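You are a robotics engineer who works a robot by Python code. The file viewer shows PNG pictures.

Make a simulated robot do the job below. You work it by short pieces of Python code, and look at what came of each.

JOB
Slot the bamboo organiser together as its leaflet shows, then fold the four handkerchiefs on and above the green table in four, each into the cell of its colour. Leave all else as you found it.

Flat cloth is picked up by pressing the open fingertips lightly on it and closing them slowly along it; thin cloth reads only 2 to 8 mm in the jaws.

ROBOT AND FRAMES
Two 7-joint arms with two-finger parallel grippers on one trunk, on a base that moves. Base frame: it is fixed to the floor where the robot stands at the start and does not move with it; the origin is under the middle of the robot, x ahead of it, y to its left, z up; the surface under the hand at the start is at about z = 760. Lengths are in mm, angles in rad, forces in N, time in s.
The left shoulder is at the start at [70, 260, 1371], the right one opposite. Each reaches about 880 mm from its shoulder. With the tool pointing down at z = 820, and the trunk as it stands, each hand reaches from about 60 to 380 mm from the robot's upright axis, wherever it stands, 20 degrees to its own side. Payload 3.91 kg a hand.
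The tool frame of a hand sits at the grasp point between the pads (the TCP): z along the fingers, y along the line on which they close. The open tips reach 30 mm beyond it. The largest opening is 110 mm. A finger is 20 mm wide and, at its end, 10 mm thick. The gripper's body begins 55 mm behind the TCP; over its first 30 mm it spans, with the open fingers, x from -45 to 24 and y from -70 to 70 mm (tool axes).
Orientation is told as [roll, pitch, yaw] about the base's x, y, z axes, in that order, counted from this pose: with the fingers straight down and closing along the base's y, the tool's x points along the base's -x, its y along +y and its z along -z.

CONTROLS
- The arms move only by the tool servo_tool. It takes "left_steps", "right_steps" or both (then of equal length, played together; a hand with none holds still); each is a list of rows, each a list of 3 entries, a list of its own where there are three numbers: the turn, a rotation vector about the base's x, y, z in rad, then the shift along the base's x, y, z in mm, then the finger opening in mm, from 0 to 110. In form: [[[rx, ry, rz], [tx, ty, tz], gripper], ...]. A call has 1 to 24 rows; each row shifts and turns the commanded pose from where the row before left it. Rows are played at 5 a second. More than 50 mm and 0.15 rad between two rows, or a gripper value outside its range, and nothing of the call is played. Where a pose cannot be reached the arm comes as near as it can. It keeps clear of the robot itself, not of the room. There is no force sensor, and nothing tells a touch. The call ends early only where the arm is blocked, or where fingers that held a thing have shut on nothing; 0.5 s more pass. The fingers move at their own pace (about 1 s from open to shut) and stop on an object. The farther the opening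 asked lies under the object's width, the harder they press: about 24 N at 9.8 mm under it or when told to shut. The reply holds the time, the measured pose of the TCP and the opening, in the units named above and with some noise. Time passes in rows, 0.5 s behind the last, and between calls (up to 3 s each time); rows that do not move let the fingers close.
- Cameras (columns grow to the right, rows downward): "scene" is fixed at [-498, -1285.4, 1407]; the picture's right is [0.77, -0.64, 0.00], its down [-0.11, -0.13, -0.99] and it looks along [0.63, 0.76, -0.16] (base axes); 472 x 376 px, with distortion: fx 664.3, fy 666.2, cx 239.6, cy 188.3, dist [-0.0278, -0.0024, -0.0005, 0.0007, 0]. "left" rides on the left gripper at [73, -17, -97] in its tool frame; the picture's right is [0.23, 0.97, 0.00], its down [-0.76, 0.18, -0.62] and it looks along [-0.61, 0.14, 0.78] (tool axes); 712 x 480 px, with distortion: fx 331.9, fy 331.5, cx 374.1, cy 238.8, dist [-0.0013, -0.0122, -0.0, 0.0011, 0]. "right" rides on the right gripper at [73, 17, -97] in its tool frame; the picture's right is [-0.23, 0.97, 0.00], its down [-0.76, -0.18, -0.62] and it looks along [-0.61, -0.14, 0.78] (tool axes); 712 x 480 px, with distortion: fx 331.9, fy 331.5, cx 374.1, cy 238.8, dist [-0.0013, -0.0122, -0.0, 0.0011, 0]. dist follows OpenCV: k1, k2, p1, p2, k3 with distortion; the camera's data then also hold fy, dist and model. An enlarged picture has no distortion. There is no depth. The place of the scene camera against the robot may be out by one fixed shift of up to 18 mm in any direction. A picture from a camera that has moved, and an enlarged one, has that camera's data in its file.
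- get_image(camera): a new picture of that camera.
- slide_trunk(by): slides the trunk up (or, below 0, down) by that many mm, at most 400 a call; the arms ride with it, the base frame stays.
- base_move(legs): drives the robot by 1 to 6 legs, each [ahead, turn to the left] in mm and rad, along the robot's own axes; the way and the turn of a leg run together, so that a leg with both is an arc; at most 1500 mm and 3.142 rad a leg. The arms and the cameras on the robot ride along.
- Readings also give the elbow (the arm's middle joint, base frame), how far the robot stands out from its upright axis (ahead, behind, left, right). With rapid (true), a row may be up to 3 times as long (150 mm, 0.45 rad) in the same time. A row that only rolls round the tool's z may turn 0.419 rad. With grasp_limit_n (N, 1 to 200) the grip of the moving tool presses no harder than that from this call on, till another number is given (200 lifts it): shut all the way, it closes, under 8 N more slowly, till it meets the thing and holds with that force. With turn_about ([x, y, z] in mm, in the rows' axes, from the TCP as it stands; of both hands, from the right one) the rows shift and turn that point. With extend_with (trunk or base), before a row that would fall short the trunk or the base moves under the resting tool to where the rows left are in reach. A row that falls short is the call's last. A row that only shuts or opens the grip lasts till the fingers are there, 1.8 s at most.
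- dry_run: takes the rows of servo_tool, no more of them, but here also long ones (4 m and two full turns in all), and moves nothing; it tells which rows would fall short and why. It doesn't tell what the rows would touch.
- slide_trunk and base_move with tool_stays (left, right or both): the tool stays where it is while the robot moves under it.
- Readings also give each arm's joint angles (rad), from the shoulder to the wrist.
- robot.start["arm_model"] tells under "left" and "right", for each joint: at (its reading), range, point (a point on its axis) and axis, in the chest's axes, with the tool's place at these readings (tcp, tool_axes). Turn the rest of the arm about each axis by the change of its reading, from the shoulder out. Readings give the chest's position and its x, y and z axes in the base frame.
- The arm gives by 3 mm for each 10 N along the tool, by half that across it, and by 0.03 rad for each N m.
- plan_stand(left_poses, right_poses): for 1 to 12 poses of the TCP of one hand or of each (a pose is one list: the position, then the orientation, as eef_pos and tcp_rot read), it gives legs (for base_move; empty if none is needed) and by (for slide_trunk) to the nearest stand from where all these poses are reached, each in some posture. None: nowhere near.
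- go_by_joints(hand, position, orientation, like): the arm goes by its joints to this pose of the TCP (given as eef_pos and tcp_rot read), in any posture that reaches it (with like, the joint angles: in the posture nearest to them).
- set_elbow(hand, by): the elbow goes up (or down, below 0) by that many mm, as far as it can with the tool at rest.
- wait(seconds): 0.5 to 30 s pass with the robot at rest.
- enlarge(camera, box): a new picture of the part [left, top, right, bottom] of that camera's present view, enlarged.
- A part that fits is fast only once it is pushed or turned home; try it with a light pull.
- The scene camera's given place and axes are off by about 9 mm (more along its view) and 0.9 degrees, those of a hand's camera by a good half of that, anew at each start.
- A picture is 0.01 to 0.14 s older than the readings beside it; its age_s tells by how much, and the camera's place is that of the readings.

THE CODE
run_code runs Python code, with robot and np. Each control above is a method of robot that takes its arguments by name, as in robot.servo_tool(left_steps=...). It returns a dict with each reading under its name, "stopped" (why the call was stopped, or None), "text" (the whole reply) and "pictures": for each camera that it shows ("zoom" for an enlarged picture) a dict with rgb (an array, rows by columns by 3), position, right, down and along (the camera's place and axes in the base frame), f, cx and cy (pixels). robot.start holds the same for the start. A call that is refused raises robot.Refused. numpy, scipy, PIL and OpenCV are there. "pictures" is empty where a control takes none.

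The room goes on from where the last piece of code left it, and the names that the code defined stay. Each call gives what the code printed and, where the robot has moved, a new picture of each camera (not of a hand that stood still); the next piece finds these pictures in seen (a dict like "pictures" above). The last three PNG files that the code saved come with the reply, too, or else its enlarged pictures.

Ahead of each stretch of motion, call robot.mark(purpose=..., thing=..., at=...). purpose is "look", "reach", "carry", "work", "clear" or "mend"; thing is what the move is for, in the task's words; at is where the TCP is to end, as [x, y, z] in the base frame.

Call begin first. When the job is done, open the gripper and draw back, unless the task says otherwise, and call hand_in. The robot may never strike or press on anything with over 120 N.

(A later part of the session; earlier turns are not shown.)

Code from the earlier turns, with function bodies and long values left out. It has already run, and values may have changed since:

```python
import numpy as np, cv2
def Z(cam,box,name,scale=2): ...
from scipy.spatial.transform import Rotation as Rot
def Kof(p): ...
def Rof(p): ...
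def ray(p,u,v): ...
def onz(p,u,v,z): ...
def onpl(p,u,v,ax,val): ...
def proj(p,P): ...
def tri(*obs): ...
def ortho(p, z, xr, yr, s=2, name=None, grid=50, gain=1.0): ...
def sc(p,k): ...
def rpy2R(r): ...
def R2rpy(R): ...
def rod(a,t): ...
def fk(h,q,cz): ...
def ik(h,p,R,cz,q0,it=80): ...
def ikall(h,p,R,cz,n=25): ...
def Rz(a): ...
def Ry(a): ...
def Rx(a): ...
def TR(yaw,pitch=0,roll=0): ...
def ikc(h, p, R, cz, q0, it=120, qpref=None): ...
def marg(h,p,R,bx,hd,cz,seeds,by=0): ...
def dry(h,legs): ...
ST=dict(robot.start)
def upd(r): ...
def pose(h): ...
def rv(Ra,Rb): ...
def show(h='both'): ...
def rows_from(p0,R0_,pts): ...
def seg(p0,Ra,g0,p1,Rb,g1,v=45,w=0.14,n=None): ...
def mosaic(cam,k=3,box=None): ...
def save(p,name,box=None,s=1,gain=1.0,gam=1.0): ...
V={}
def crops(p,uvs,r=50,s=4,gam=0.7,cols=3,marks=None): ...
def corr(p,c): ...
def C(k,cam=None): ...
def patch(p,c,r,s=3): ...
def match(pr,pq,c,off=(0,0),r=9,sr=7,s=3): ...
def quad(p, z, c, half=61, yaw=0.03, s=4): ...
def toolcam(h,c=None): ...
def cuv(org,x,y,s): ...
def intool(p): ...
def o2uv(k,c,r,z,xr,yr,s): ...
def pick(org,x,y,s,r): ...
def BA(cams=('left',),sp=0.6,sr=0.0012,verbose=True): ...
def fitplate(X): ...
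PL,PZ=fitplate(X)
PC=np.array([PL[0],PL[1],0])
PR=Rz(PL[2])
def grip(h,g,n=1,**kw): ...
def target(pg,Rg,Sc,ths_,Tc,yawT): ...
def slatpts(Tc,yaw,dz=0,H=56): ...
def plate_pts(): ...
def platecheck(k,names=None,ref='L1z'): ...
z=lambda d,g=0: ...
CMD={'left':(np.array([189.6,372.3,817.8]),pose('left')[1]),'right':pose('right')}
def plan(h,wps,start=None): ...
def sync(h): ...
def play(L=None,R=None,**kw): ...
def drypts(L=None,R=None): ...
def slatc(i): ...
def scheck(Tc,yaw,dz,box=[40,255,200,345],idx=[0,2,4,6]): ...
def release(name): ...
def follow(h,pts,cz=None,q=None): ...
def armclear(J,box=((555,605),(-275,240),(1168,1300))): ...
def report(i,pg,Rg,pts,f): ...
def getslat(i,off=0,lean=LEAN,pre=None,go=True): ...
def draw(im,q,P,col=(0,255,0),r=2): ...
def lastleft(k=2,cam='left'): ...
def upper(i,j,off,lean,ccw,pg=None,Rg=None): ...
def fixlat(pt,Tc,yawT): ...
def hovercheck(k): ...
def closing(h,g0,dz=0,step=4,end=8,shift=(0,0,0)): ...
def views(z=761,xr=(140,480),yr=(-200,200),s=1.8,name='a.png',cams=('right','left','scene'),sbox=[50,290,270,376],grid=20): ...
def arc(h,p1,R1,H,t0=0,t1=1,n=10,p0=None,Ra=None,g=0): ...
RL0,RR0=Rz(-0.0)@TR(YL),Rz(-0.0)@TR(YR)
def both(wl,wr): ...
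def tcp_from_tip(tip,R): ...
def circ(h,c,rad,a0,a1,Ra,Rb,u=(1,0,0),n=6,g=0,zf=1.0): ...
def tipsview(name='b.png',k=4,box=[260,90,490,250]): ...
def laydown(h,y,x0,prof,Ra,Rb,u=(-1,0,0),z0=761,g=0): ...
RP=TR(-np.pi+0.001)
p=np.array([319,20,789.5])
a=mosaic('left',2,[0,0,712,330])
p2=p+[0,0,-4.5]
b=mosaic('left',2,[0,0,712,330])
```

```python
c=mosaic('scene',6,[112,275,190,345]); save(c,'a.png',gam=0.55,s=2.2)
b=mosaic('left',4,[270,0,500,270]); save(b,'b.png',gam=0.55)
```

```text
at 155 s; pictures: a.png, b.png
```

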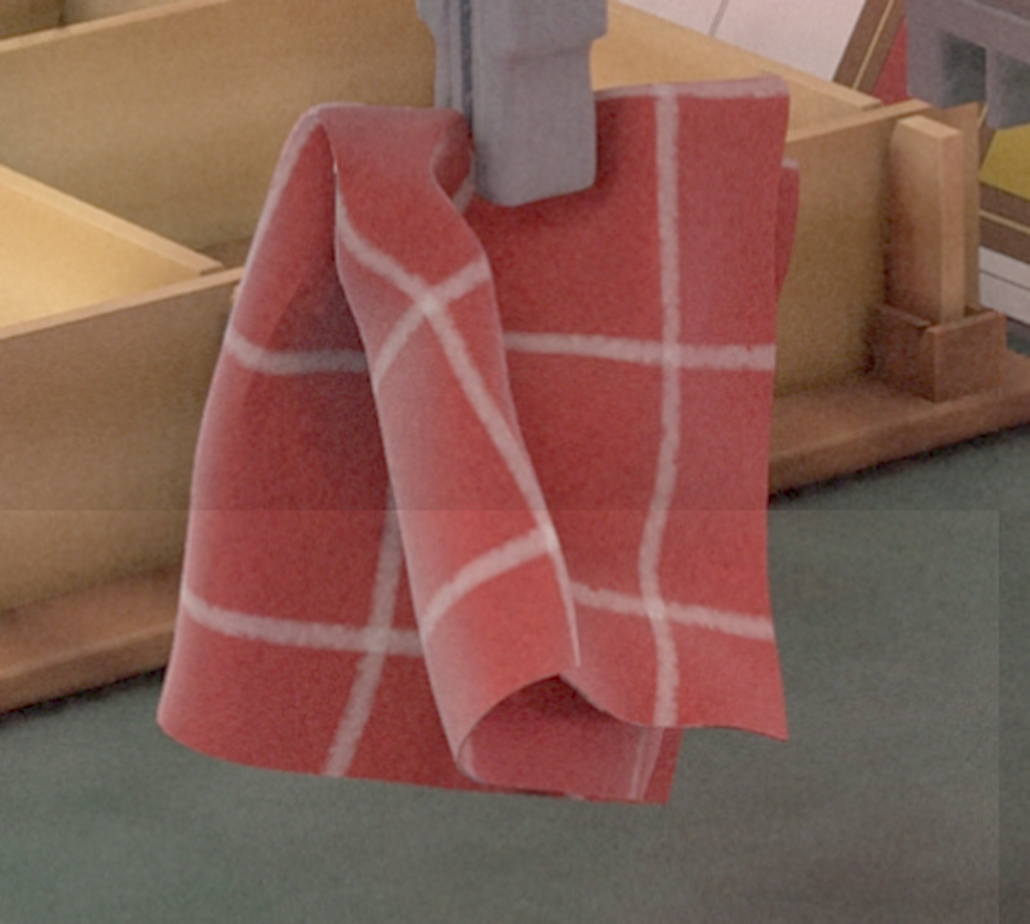

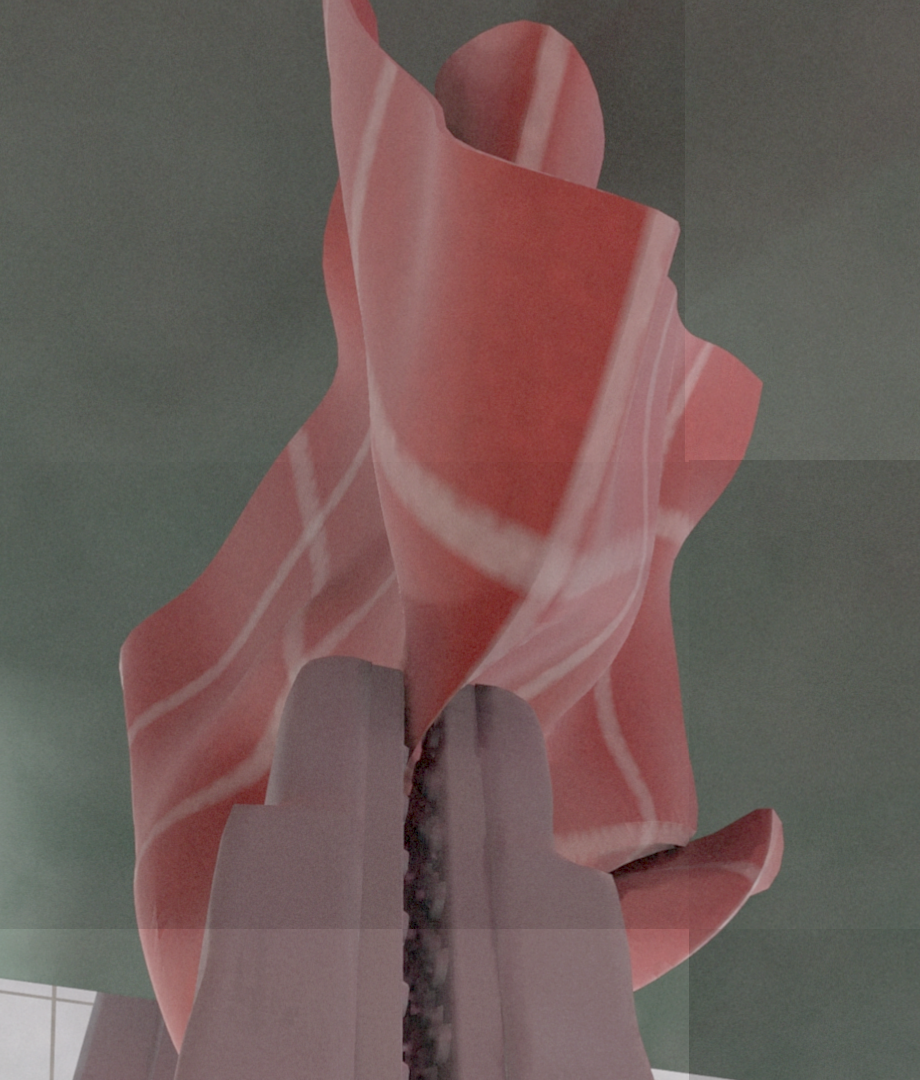

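```python
CELL={k:PC+PR@[a*82.5,b*82.5,0] for k,(a,b) in dict(white=(1,-1),blue=(1,1),yellow=(-1,-1),red=(-1,1)).items()}; print(CELL)
ey=PR@[0,1,0]; ex=PR@[1,0,0]
RC_=TR(-np.pi+PL[2])
c=CELL['red']-3*ex
L=plan('left',[dict(p=[310,90,995],v=35),dict(p=c-40*ey+[0,0,1003],R=RC_,v=35),dict(p=c-35*ey+[0,0,1000],n=1),dict(p=c-35*ey+[0,0,965],n=2),dict(p=c-57*ey+[0,0,938],n=2)])
prof=[(0,125),(8,112),(22,100),(38,86),(54,70),(70,53),(86,35),(99,20),(107,12)]
st=c-57*ey
L2=laydown('left',st[1],st[0],prof,RC_,Rot.from_rotvec(-0.15*ex).as_matrix()@RC_,u=ey,z0=771)
drypts(L+L2); print(L2[-1][0],L2[-1][1][:,2])
robot.mark(purpose='carry',thing='red handkerchief',at=L2[-1][0].tolist())
play(L)
V['Sx']=mosaic('scene',5,[10,240,140,350]); save(V['Sx'],'a.png',gam=0.6,s=1.5)
```

```text
{'white': array([439.66, 299.23,   0.  ]), 'blue': array([433.89, 464.13,   0.  ]), 'yellow': array([274.76, 293.47,   0.  ]), 'red': array([268.99, 458.37,   0.  ])}
DRY: every row is in reach
[264.09 512.72 812.66] [ 0.01 -0.15 -0.99]
left err [-0.19 -0.5   0.5 ] [ 0.      0.     -0.0053]
left [267.8 400.8 938.5] [ 0.     0.    -3.112] w 2.2 q [ 1.27  1.19 -2.13  2.23 -0.91 -0.58 -0.66] elb [224.0, 601.0, 1331.0] cz 1396.1 t 159.1
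at 160 s; pictures: scene, left, a.png
```

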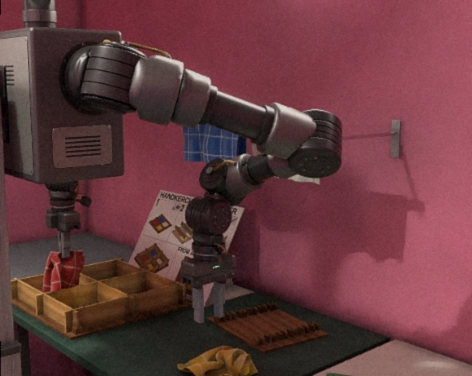

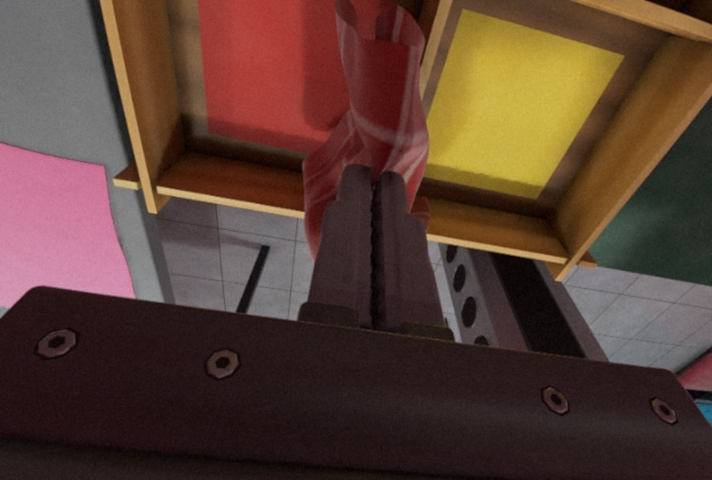

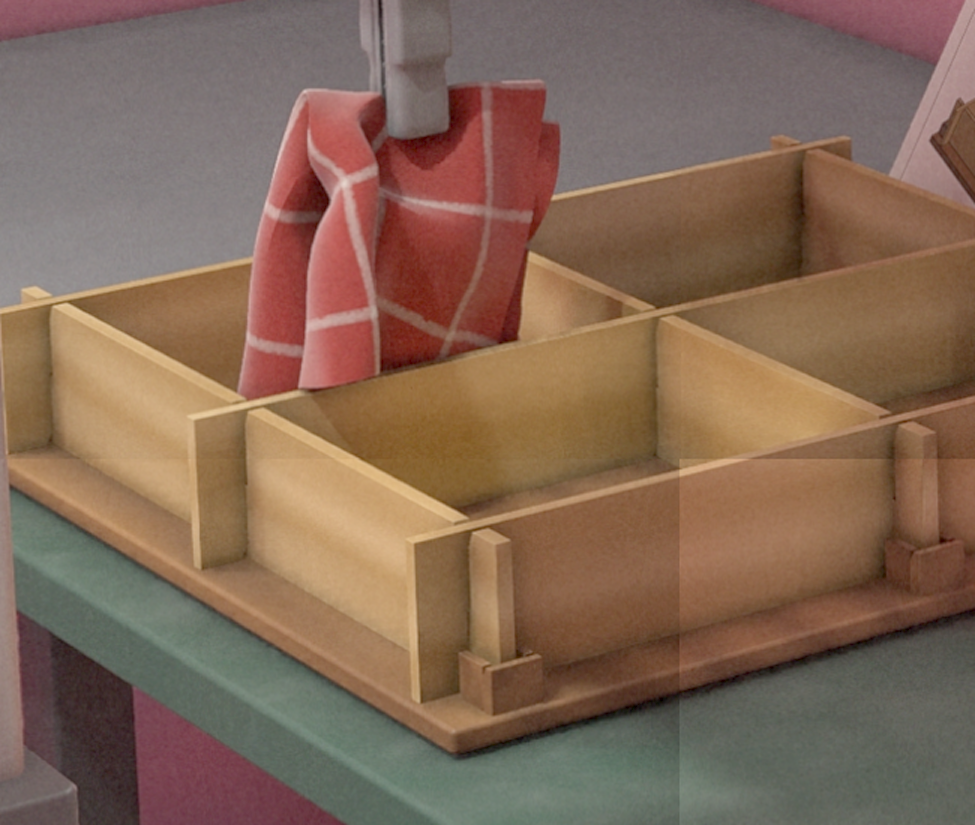

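```python
play(L2)
b=mosaic('left',2,[0,0,712,330]); save(b,'b.png',gam=0.55)
V['Sx']=mosaic('scene',5,[10,240,140,350]); save(V['Sx'],'a.png',gam=0.6,s=1.5)
```

```text
left err [-0.49  0.18  1.24] [ 0.0022 -0.0069 -0.0013]
left [263.6 512.9 813.9] [ 0.148  0.007 -3.108] w 2.2 q [ 0.92  1.23 -2.12  1.61 -0.35 -0.11 -1.25] elb [182.0, 607.0, 1292.0] cz 1396.7 t 161.8
at 162 s; pictures: scene, left, b.png, a.png
```

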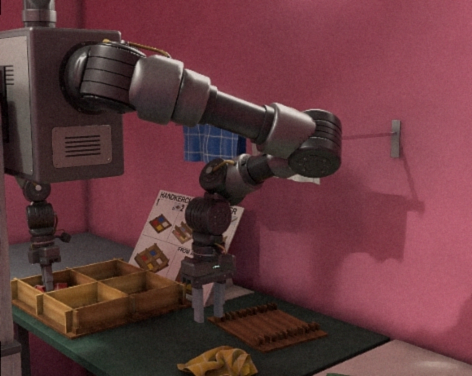

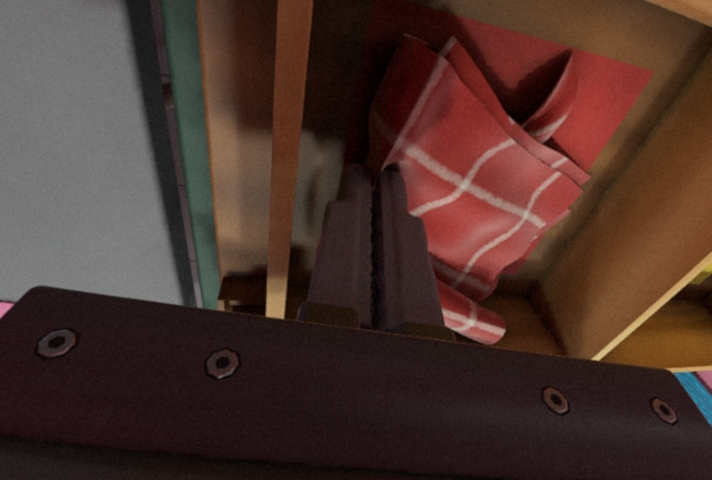

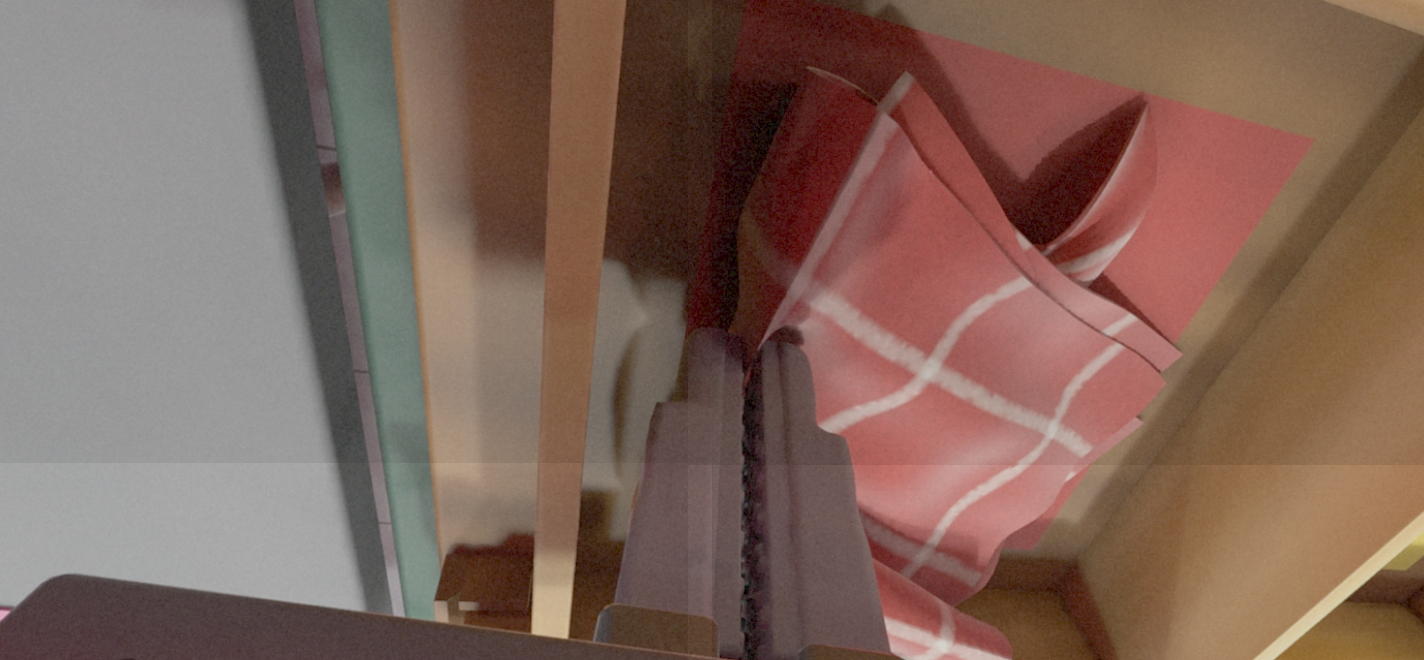

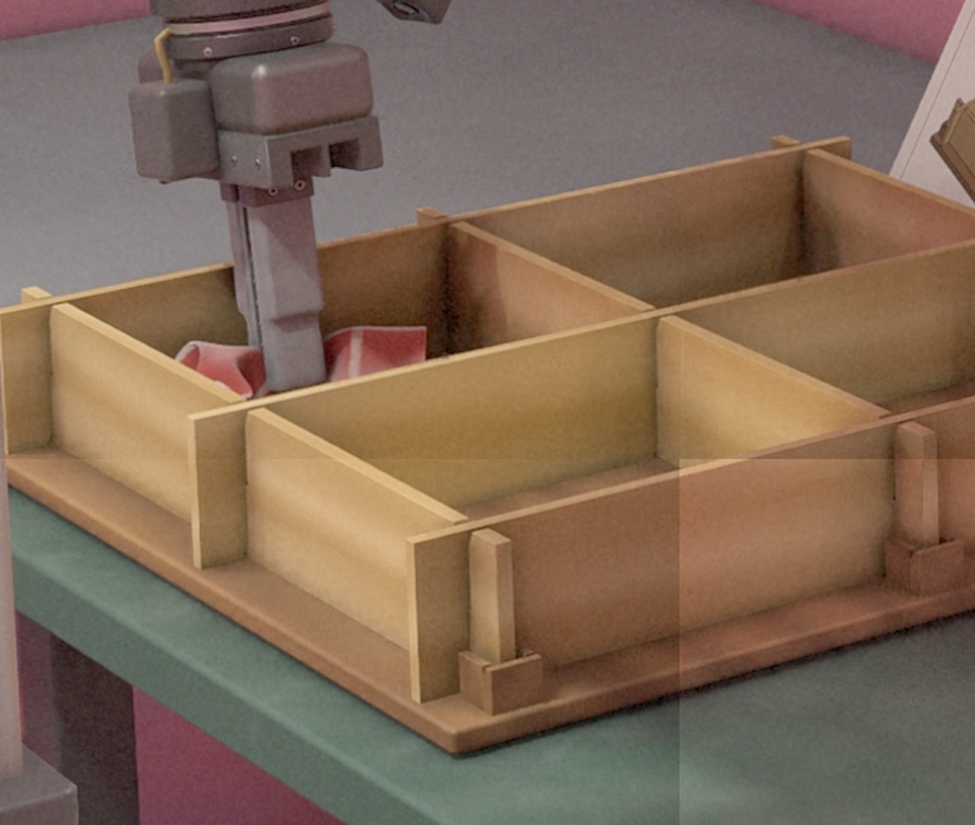

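```python
V['cl']=mosaic('left',3,[250,0,712,350]); im=ortho(C('cl'),776,(170,370),(360,560),4,grid=20,gain=1.8); save(im,'a.png',gam=0.8)
save(V['cl'],'b.png',gam=0.55,s=0.8)
```

```text
at 162 s; pictures: a.png, b.png
```

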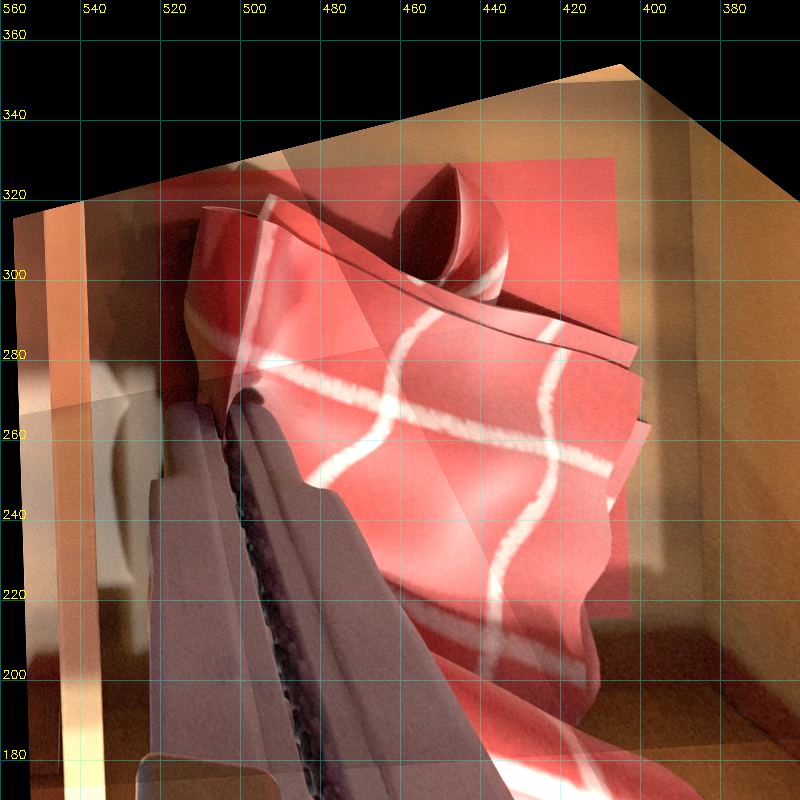

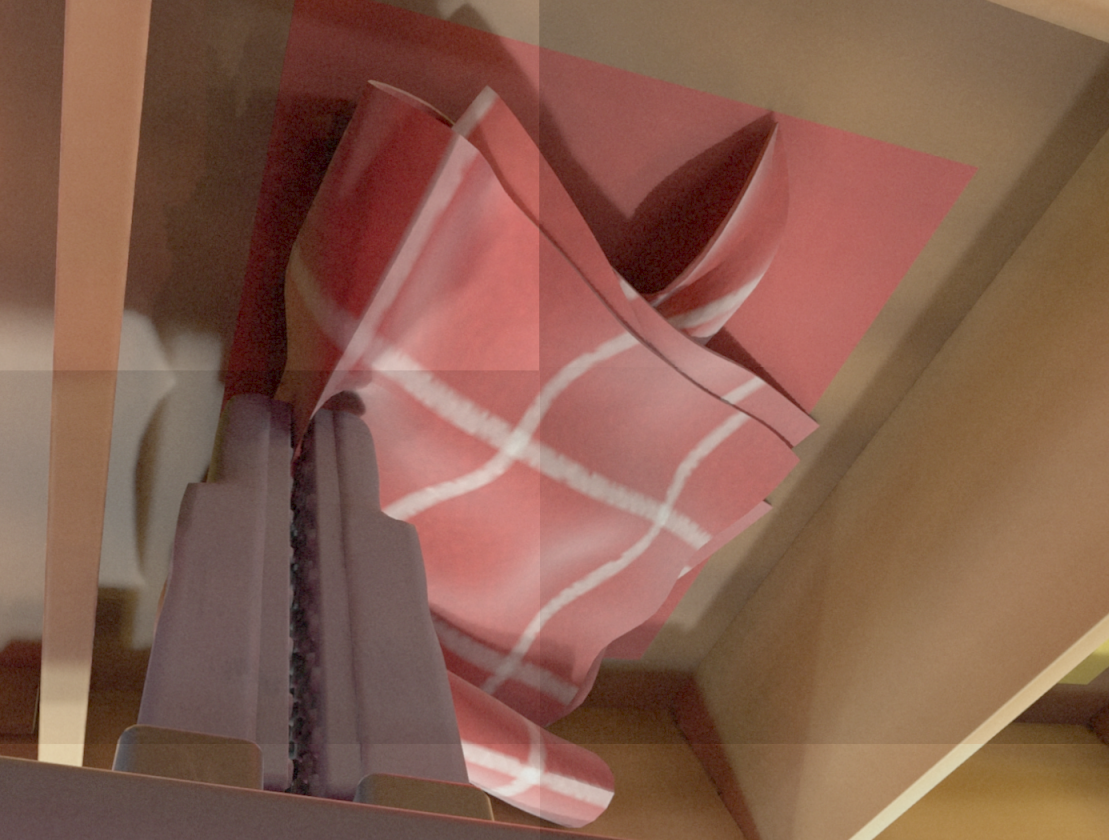

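```python
robot.mark(purpose='mend',thing='red handkerchief',at=[320,5,803])
p0_=CMD['left'][0]
L=plan('left',[dict(p=p0_+[0,-20,50],R=RC_,n=2),dict(p=p0_+[2,-50,130],n=3),dict(p=[272,445,1000],n=2),dict(p=[320,150,1000],R=RP,v=42),dict(p=[322,135,945],n=2)])
prof=[(0,134),(10,120),(28,108),(48,97),(68,80),(86,62),(104,42),(120,24),(132,12)]
L2=laydown('left',135,322,prof,RP,Rx(0.3)@RP,u=(0,-1,0)); print(L2[-1][0],L2[-1][1][:,2])
drypts(L+L2); play(L+L2)
V['Sx']=mosaic('scene',6,[100,295,215,376]); save(V['Sx'],'a.png',gam=0.6,s=1.5)
```

```text
[322.    -5.87 801.66] [-0.    0.3  -0.96]
DRY: every row is in reach
left err [-0.1  -0.83  1.24] [ 0.     -0.0047  0.0026]
left [321.9  -6.7 802.9] [-0.3    0.005 -3.138] w 2.2 q [ 0.95 -0.33 -2.13  1.08 -1.33 -0.38  0.02] elb [345.0, 112.0, 1180.0] cz 1395.6 t 168.7
at 169 s; pictures: scene, left, a.png
```

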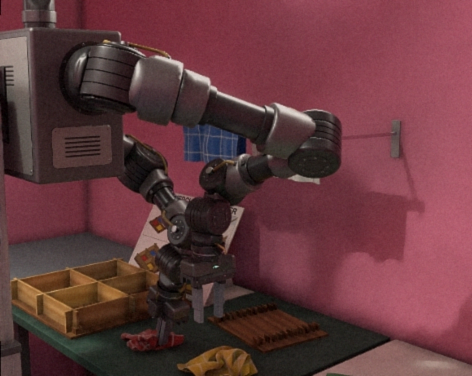

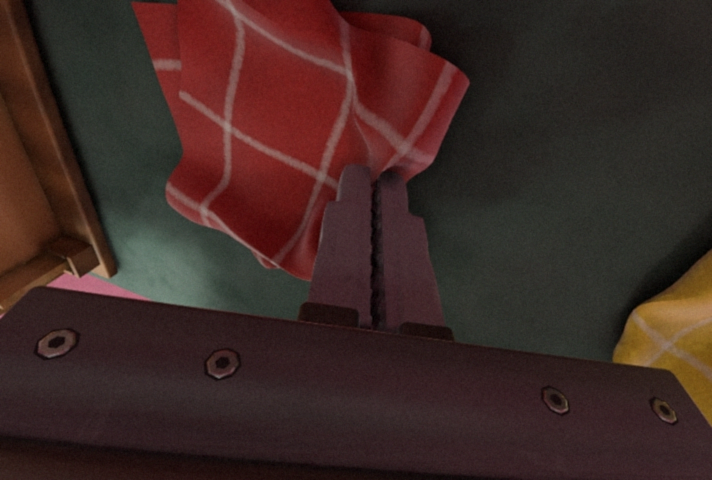

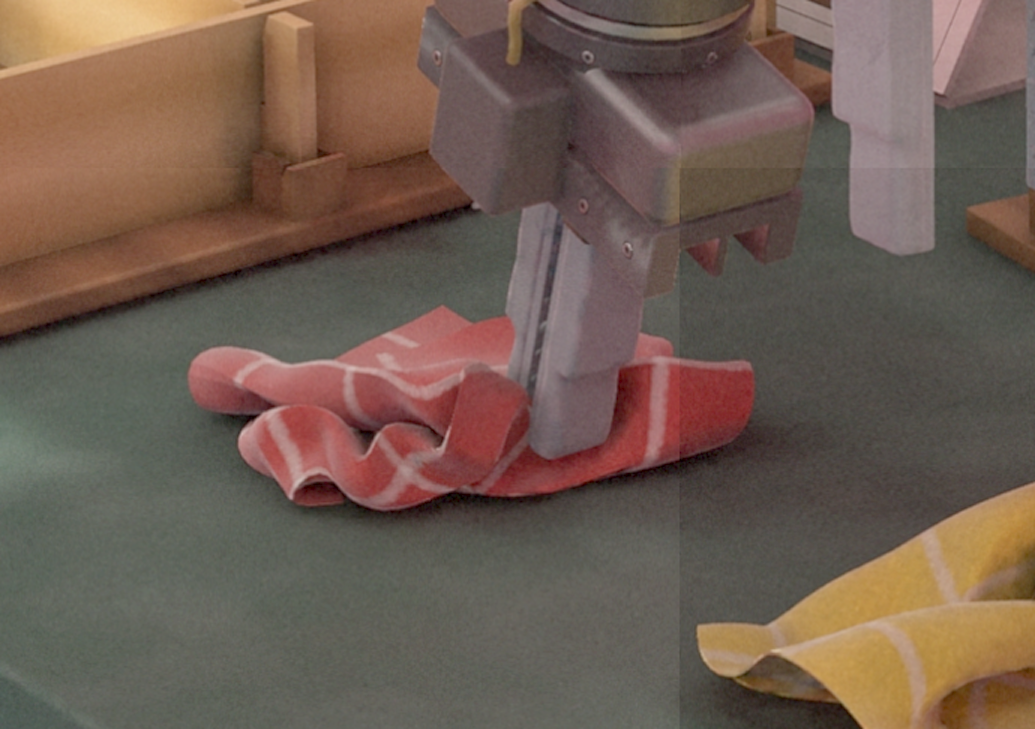

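```python
p0_=CMD['left'][0]
play(plan('left',[dict(p=p0_+[0,-4,4],g=26,n=2),dict(p=p0_+[0,-12,40],n=2),dict(p=[325,70,895],R=TR(-2.6),g=34,n=5)]))
V['cl']=mosaic('left',3,[100,0,620,330]); save(V['cl'],'b.png',gam=0.55,s=0.8)
V['cs']=mosaic('scene',6,[112,310,195,362]); save(V['cs'],'a.png',gam=0.55,s=2.4)
```

```text
left err [ 0.4 -0.5  0.5] [0.0026 0.0016 0.003 ]
left [325.4  69.5 895.5] [-0.003  0.    -2.597] w 34.2 q [ 1.18  0.11 -2.02  1.87 -1.21 -0.51  0.73] elb [416.0, 273.0, 1240.0] cz 1396.6 t 171.8
at 172 s; pictures: scene, left, b.png, a.png
```

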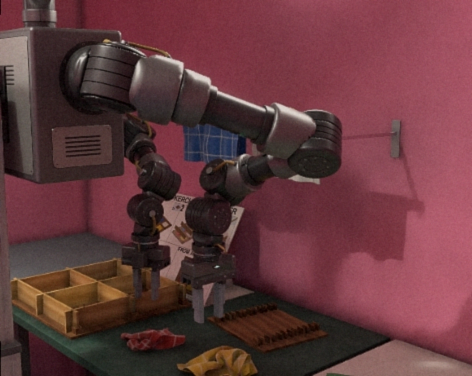

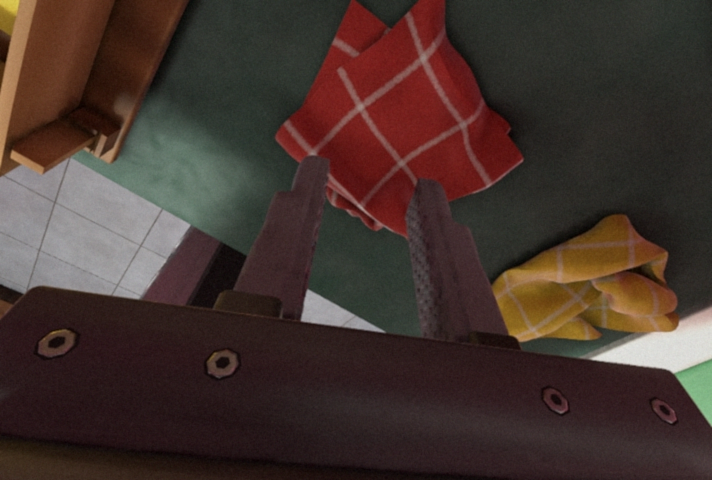

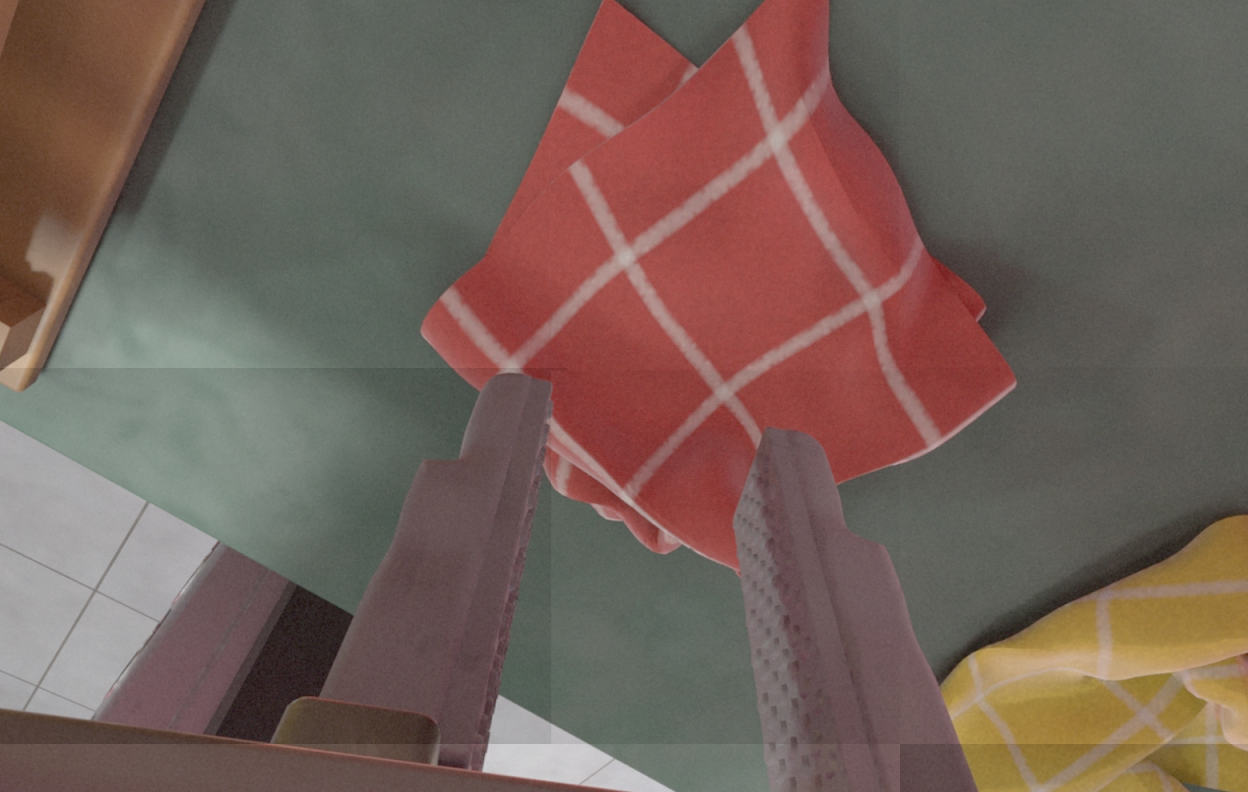

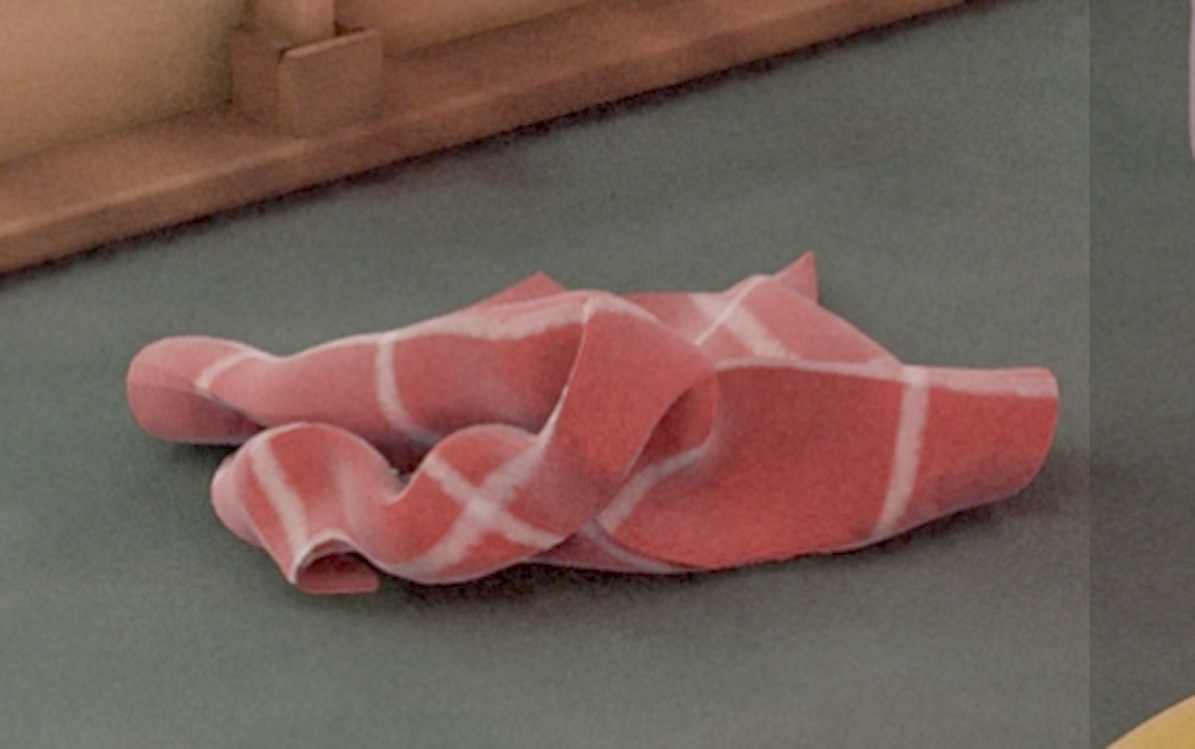

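```python
ql,qs_=C('cl'),C('cs')
def T2(a,sa,b,sb_,qa=None,qb=None):
    return tri((qa or ql,(a[0]+.5)/sa-.5,(a[1]+.5)/sa-.5),(qb or qs_,(b[0]+.5)/sb_-.5,(b[1]+.5)/sb_-.5))
print('cross1',T2((512,366),.8,(245,355),2.4))
print('cross2',T2((630,494),.8,(385,337),2.4))
print('end',T2((447,289),.8,(190,338),2.4))
print('tube',T2((608,515),.8,(300,575),2.4), T2((560,490),.8,(215,490),2.4),T2((662,550),.8,(430,578),2.4))
for uv in [(297,580),(378,590),(335,537),(480,512)]:
    for z_ in (761,770,780): print(uv,z_,onz(qs_,uv[0]/2.4,uv[1]/2.4,z_),end=' ')
    print()
im=ortho(ql,772,(200,400),(-40,160),4,grid=20,gain=1.8); save(im,'a.png',gam=0.8)
```

```text
cross1 (array([281.11,  80.83, 778.32]), [1.2, 1.2])
cross2 (array([281.68,  36.42, 795.35]), [0.9, 0.9])
end (array([284.23, 105.29, 772.99]), [0.9, 0.9])
tube (array([256.01,  22.81, 765.1 ]), [0.4, 0.4]) (array([254.99,  44.18, 772.67]), [2.3, 2.3]) (array([263.61,   0.84, 770.19]), [2.8, 2.8])
(297, 580) 761 [259.2   29.78 761.  ] (297, 580) 770 [248.47  11.42 770.  ] (297, 580) 780 [236.54  -8.98 780.  ] 
(378, 590) 761 [267.41  17.92 761.  ] (378, 590) 770 [256.56  -0.28 770.  ] (378, 590) 780 [244.5  -20.49 780.  ] 
(335, 537) 761 [273.24  41.14 761.  ] (335, 537) 770 [262.31  22.62 770.  ] (335, 537) 780 [250.16   2.04 780.  ] 
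(480, 512) 761 [297.5   34.93 761.  ] (480, 512) 770 [286.23  16.5  770.  ] (480, 512) 780 [273.7   -3.98 780.  ]
at 172 s; pictures: a.png
```

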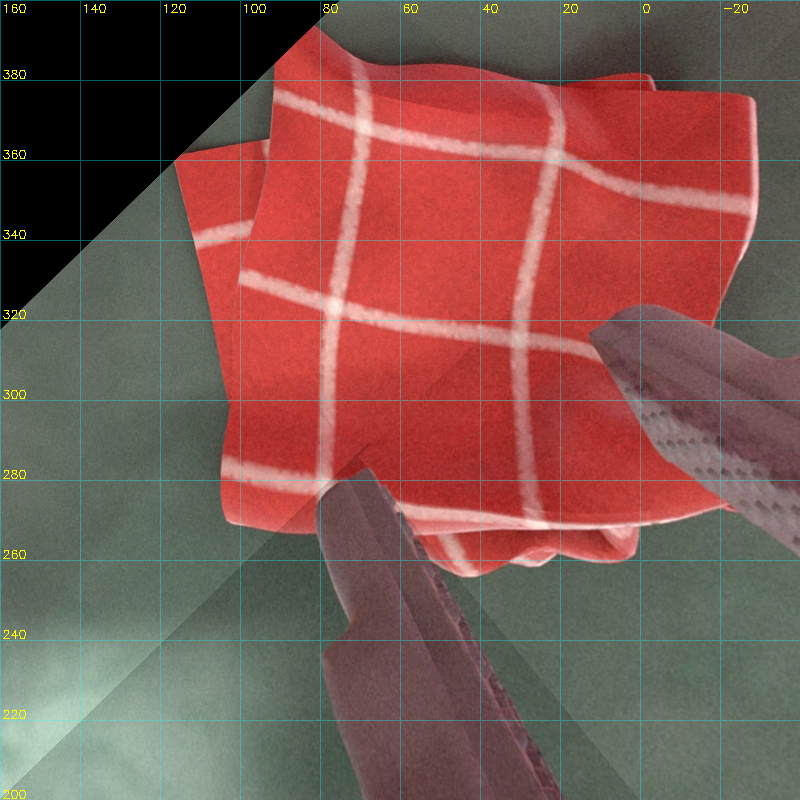

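```python
p=np.array([281,89,795.5]); R_=Rz(-0.1)@RL0
robot.mark(purpose='mend',thing='red handkerchief, end of the crease',at=p.tolist())
play(plan('left',[dict(p=p+[3,0,45],R=R_,g=32,n=7),dict(p=p+[0,0,15],n=1),dict(p=p,n=2)]))
a=mosaic('left',4,[260,70,490,250])
play(closing('left',32,0,step=6,end=8))
b=mosaic('left',4,[260,70,490,250]); save(np.hstack([a['rgb'],b['rgb']]),'b.png',gam=0.55,s=0.8)
```

```text
left err [-0.3 -0.4  0.6] [0.0027 0.0068 0.0008]
left [280.7  88.6 796.1] [-0.007  0.002 -1.67 ] w 31.2 q [ 0.9   0.18 -2.    1.67 -1.06 -0.7   1.35] elb [357.0, 302.0, 1151.0] cz 1396.3 t 174.2
left err [-0.9 -0.5  1.6] [-0.0032 -0.0017  0.0008]
left [280.1  88.5 797.1] [ 0.002 -0.003 -1.67 ] w 10.9 q [ 0.9   0.19 -2.    1.68 -1.06 -0.72  1.35] elb [356.0, 303.0, 1151.0] cz 1396.3 t 182.0
at 182 s; pictures: scene, left, b.png
```

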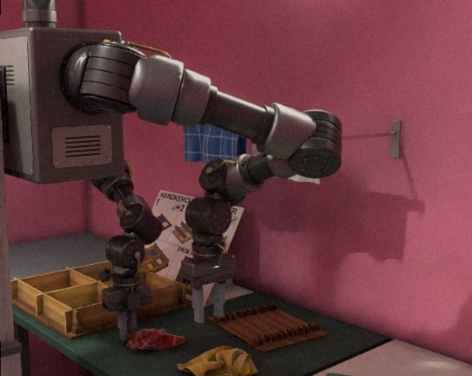

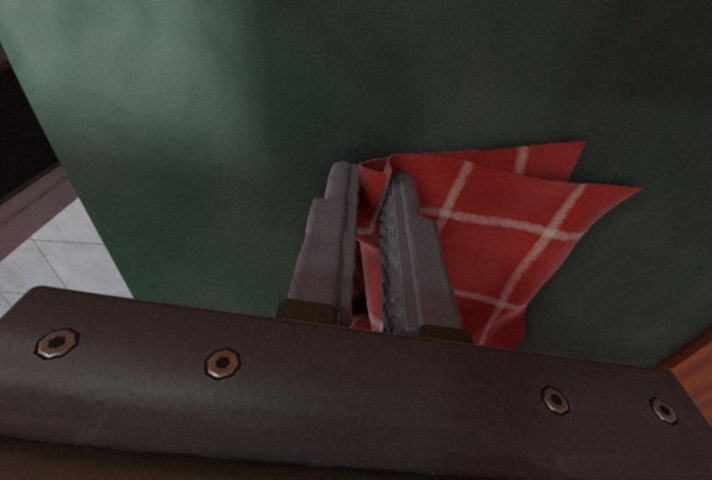

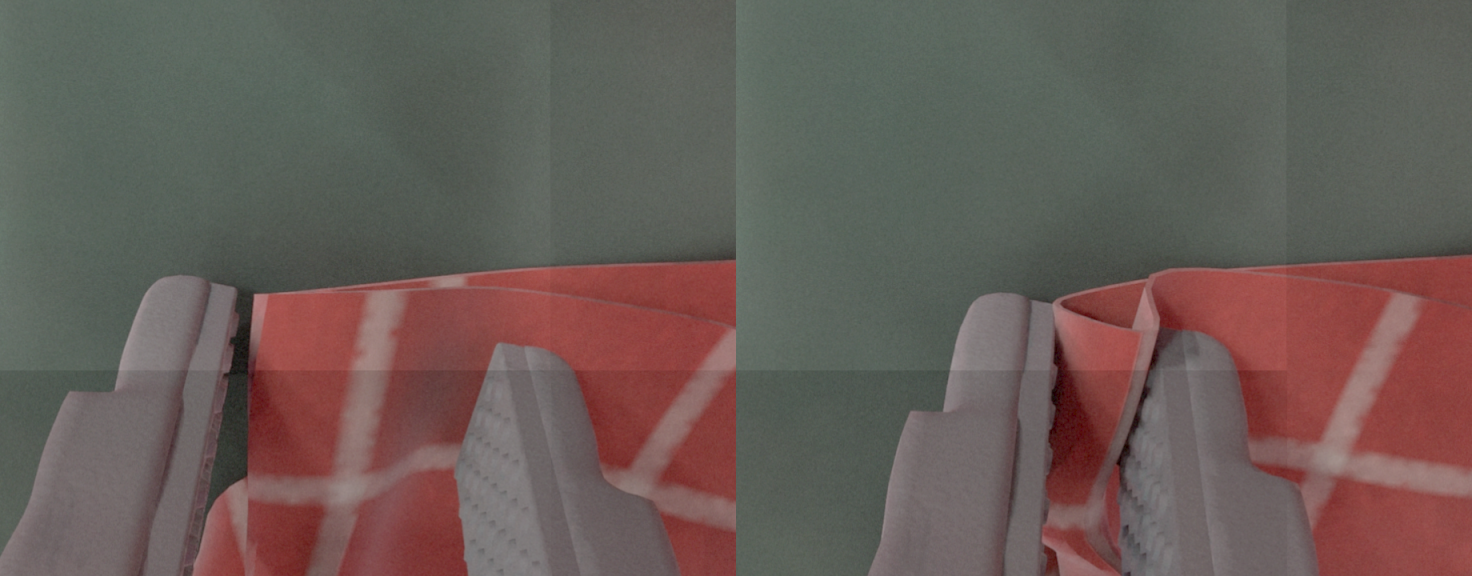

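```python
play(plan('left',[dict(p=p+[0,3,25],v=15),dict(p=[290,135,895],R=RL0,v=30)]))
V['cl']=mosaic('left',3,[150,0,620,330]); save(V['cl'],'b.png',gam=0.55,s=0.8)
V['cs']=mosaic('scene',6,[105,290,195,365]); save(V['cs'],'a.png',gam=0.55,s=2)
```

```text
left err [-0.3 -1.   1.8] [ 0.002  -0.     -0.0002]
left [289.7 134.  896.8] [ 0.     0.002 -1.571] w 10.9 q [ 1.14  0.26 -2.05  2.06 -1.24 -0.64  1.79] elb [403.0, 332.0, 1229.0] cz 1396.7 t 183.5
at 184 s; pictures: scene, left, b.png, a.png
```

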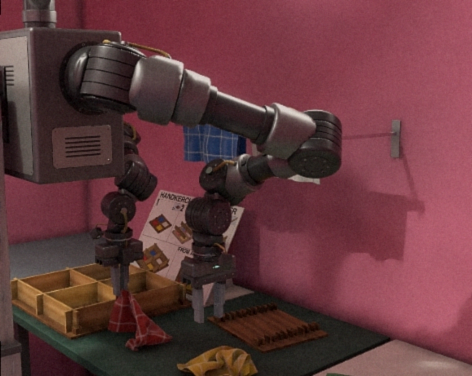

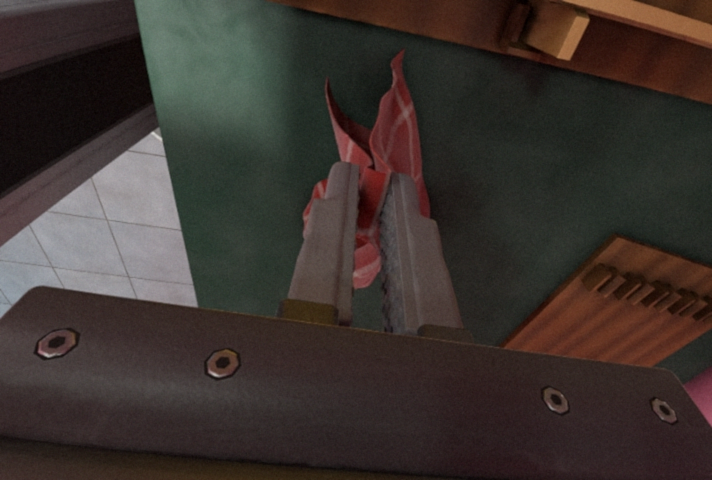

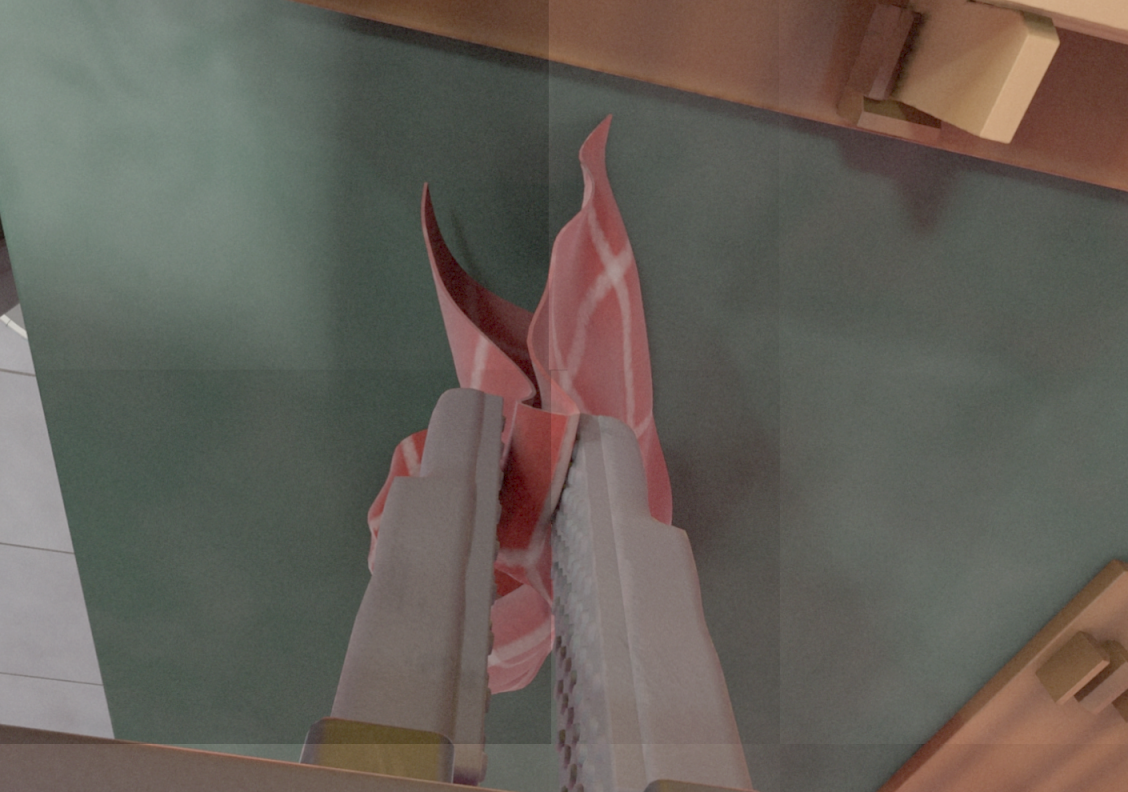

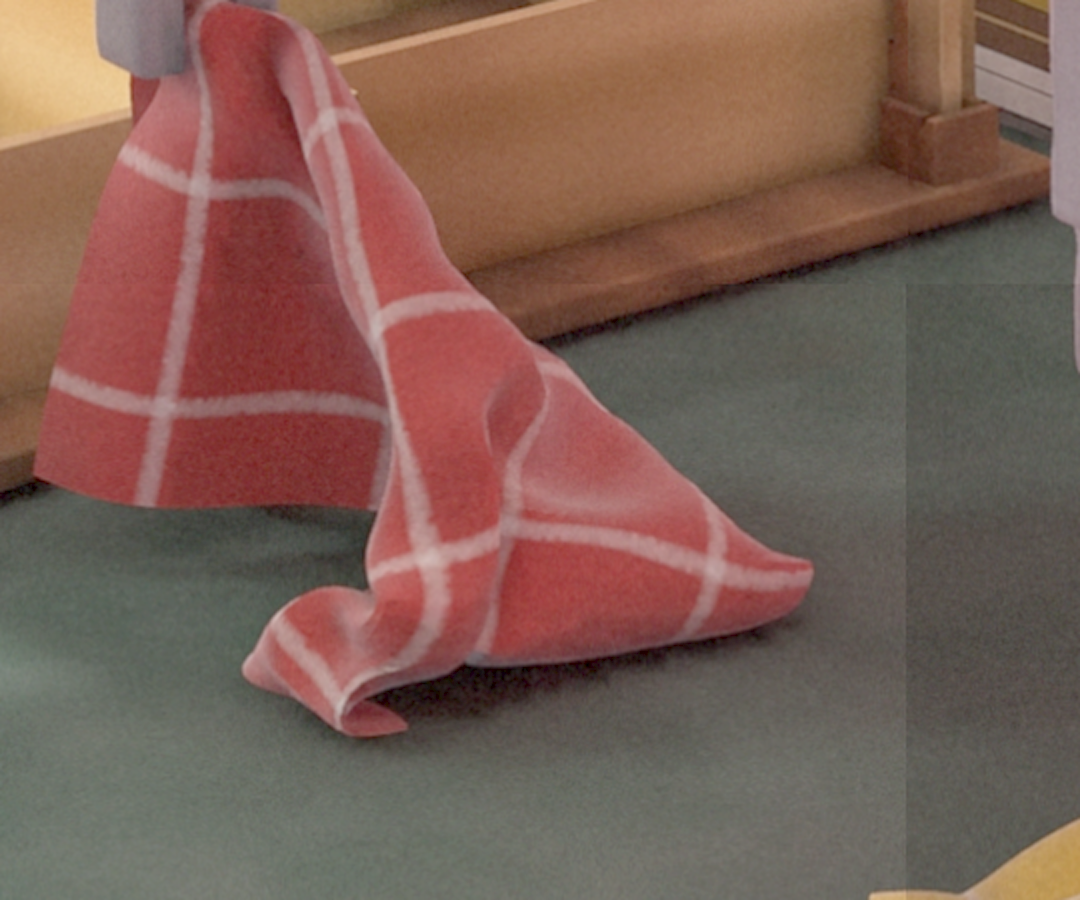

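```python
Rr=plan('right',[dict(p=[275,-25,880],R=TR(2.45),g=36,n=7)]); drypts(None,Rr); play(None,Rr)
V['cr']=mosaic('right',3,[150,0,620,330]); save(V['cr'],'b.png',gam=0.6,s=0.8)
V['cs']=mosaic('scene',6,[105,290,195,365]); save(V['cs'],'a.png',gam=0.55,s=2)
im=ortho(C('cr'),772,(200,400),(-40,160),4,grid=20,gain=1.3); save(im,'c.png',gam=0.8)
```

```text
DRY: every row is in reach
right err [-0.1 -0.7  1.3] [-0.0058  0.0009 -0.005 ]
right [274.9 -25.7 881.3] [0.005 0.003 2.445] w 37.1 q [ 1.15 -0.08 -2.13  1.84 -1.19 -0.53  1.07] elb [406.0, -203.0, 1230.0] cz 1397.2 t 185.9
at 186 s; pictures: scene, right, b.png, a.png, c.png
```

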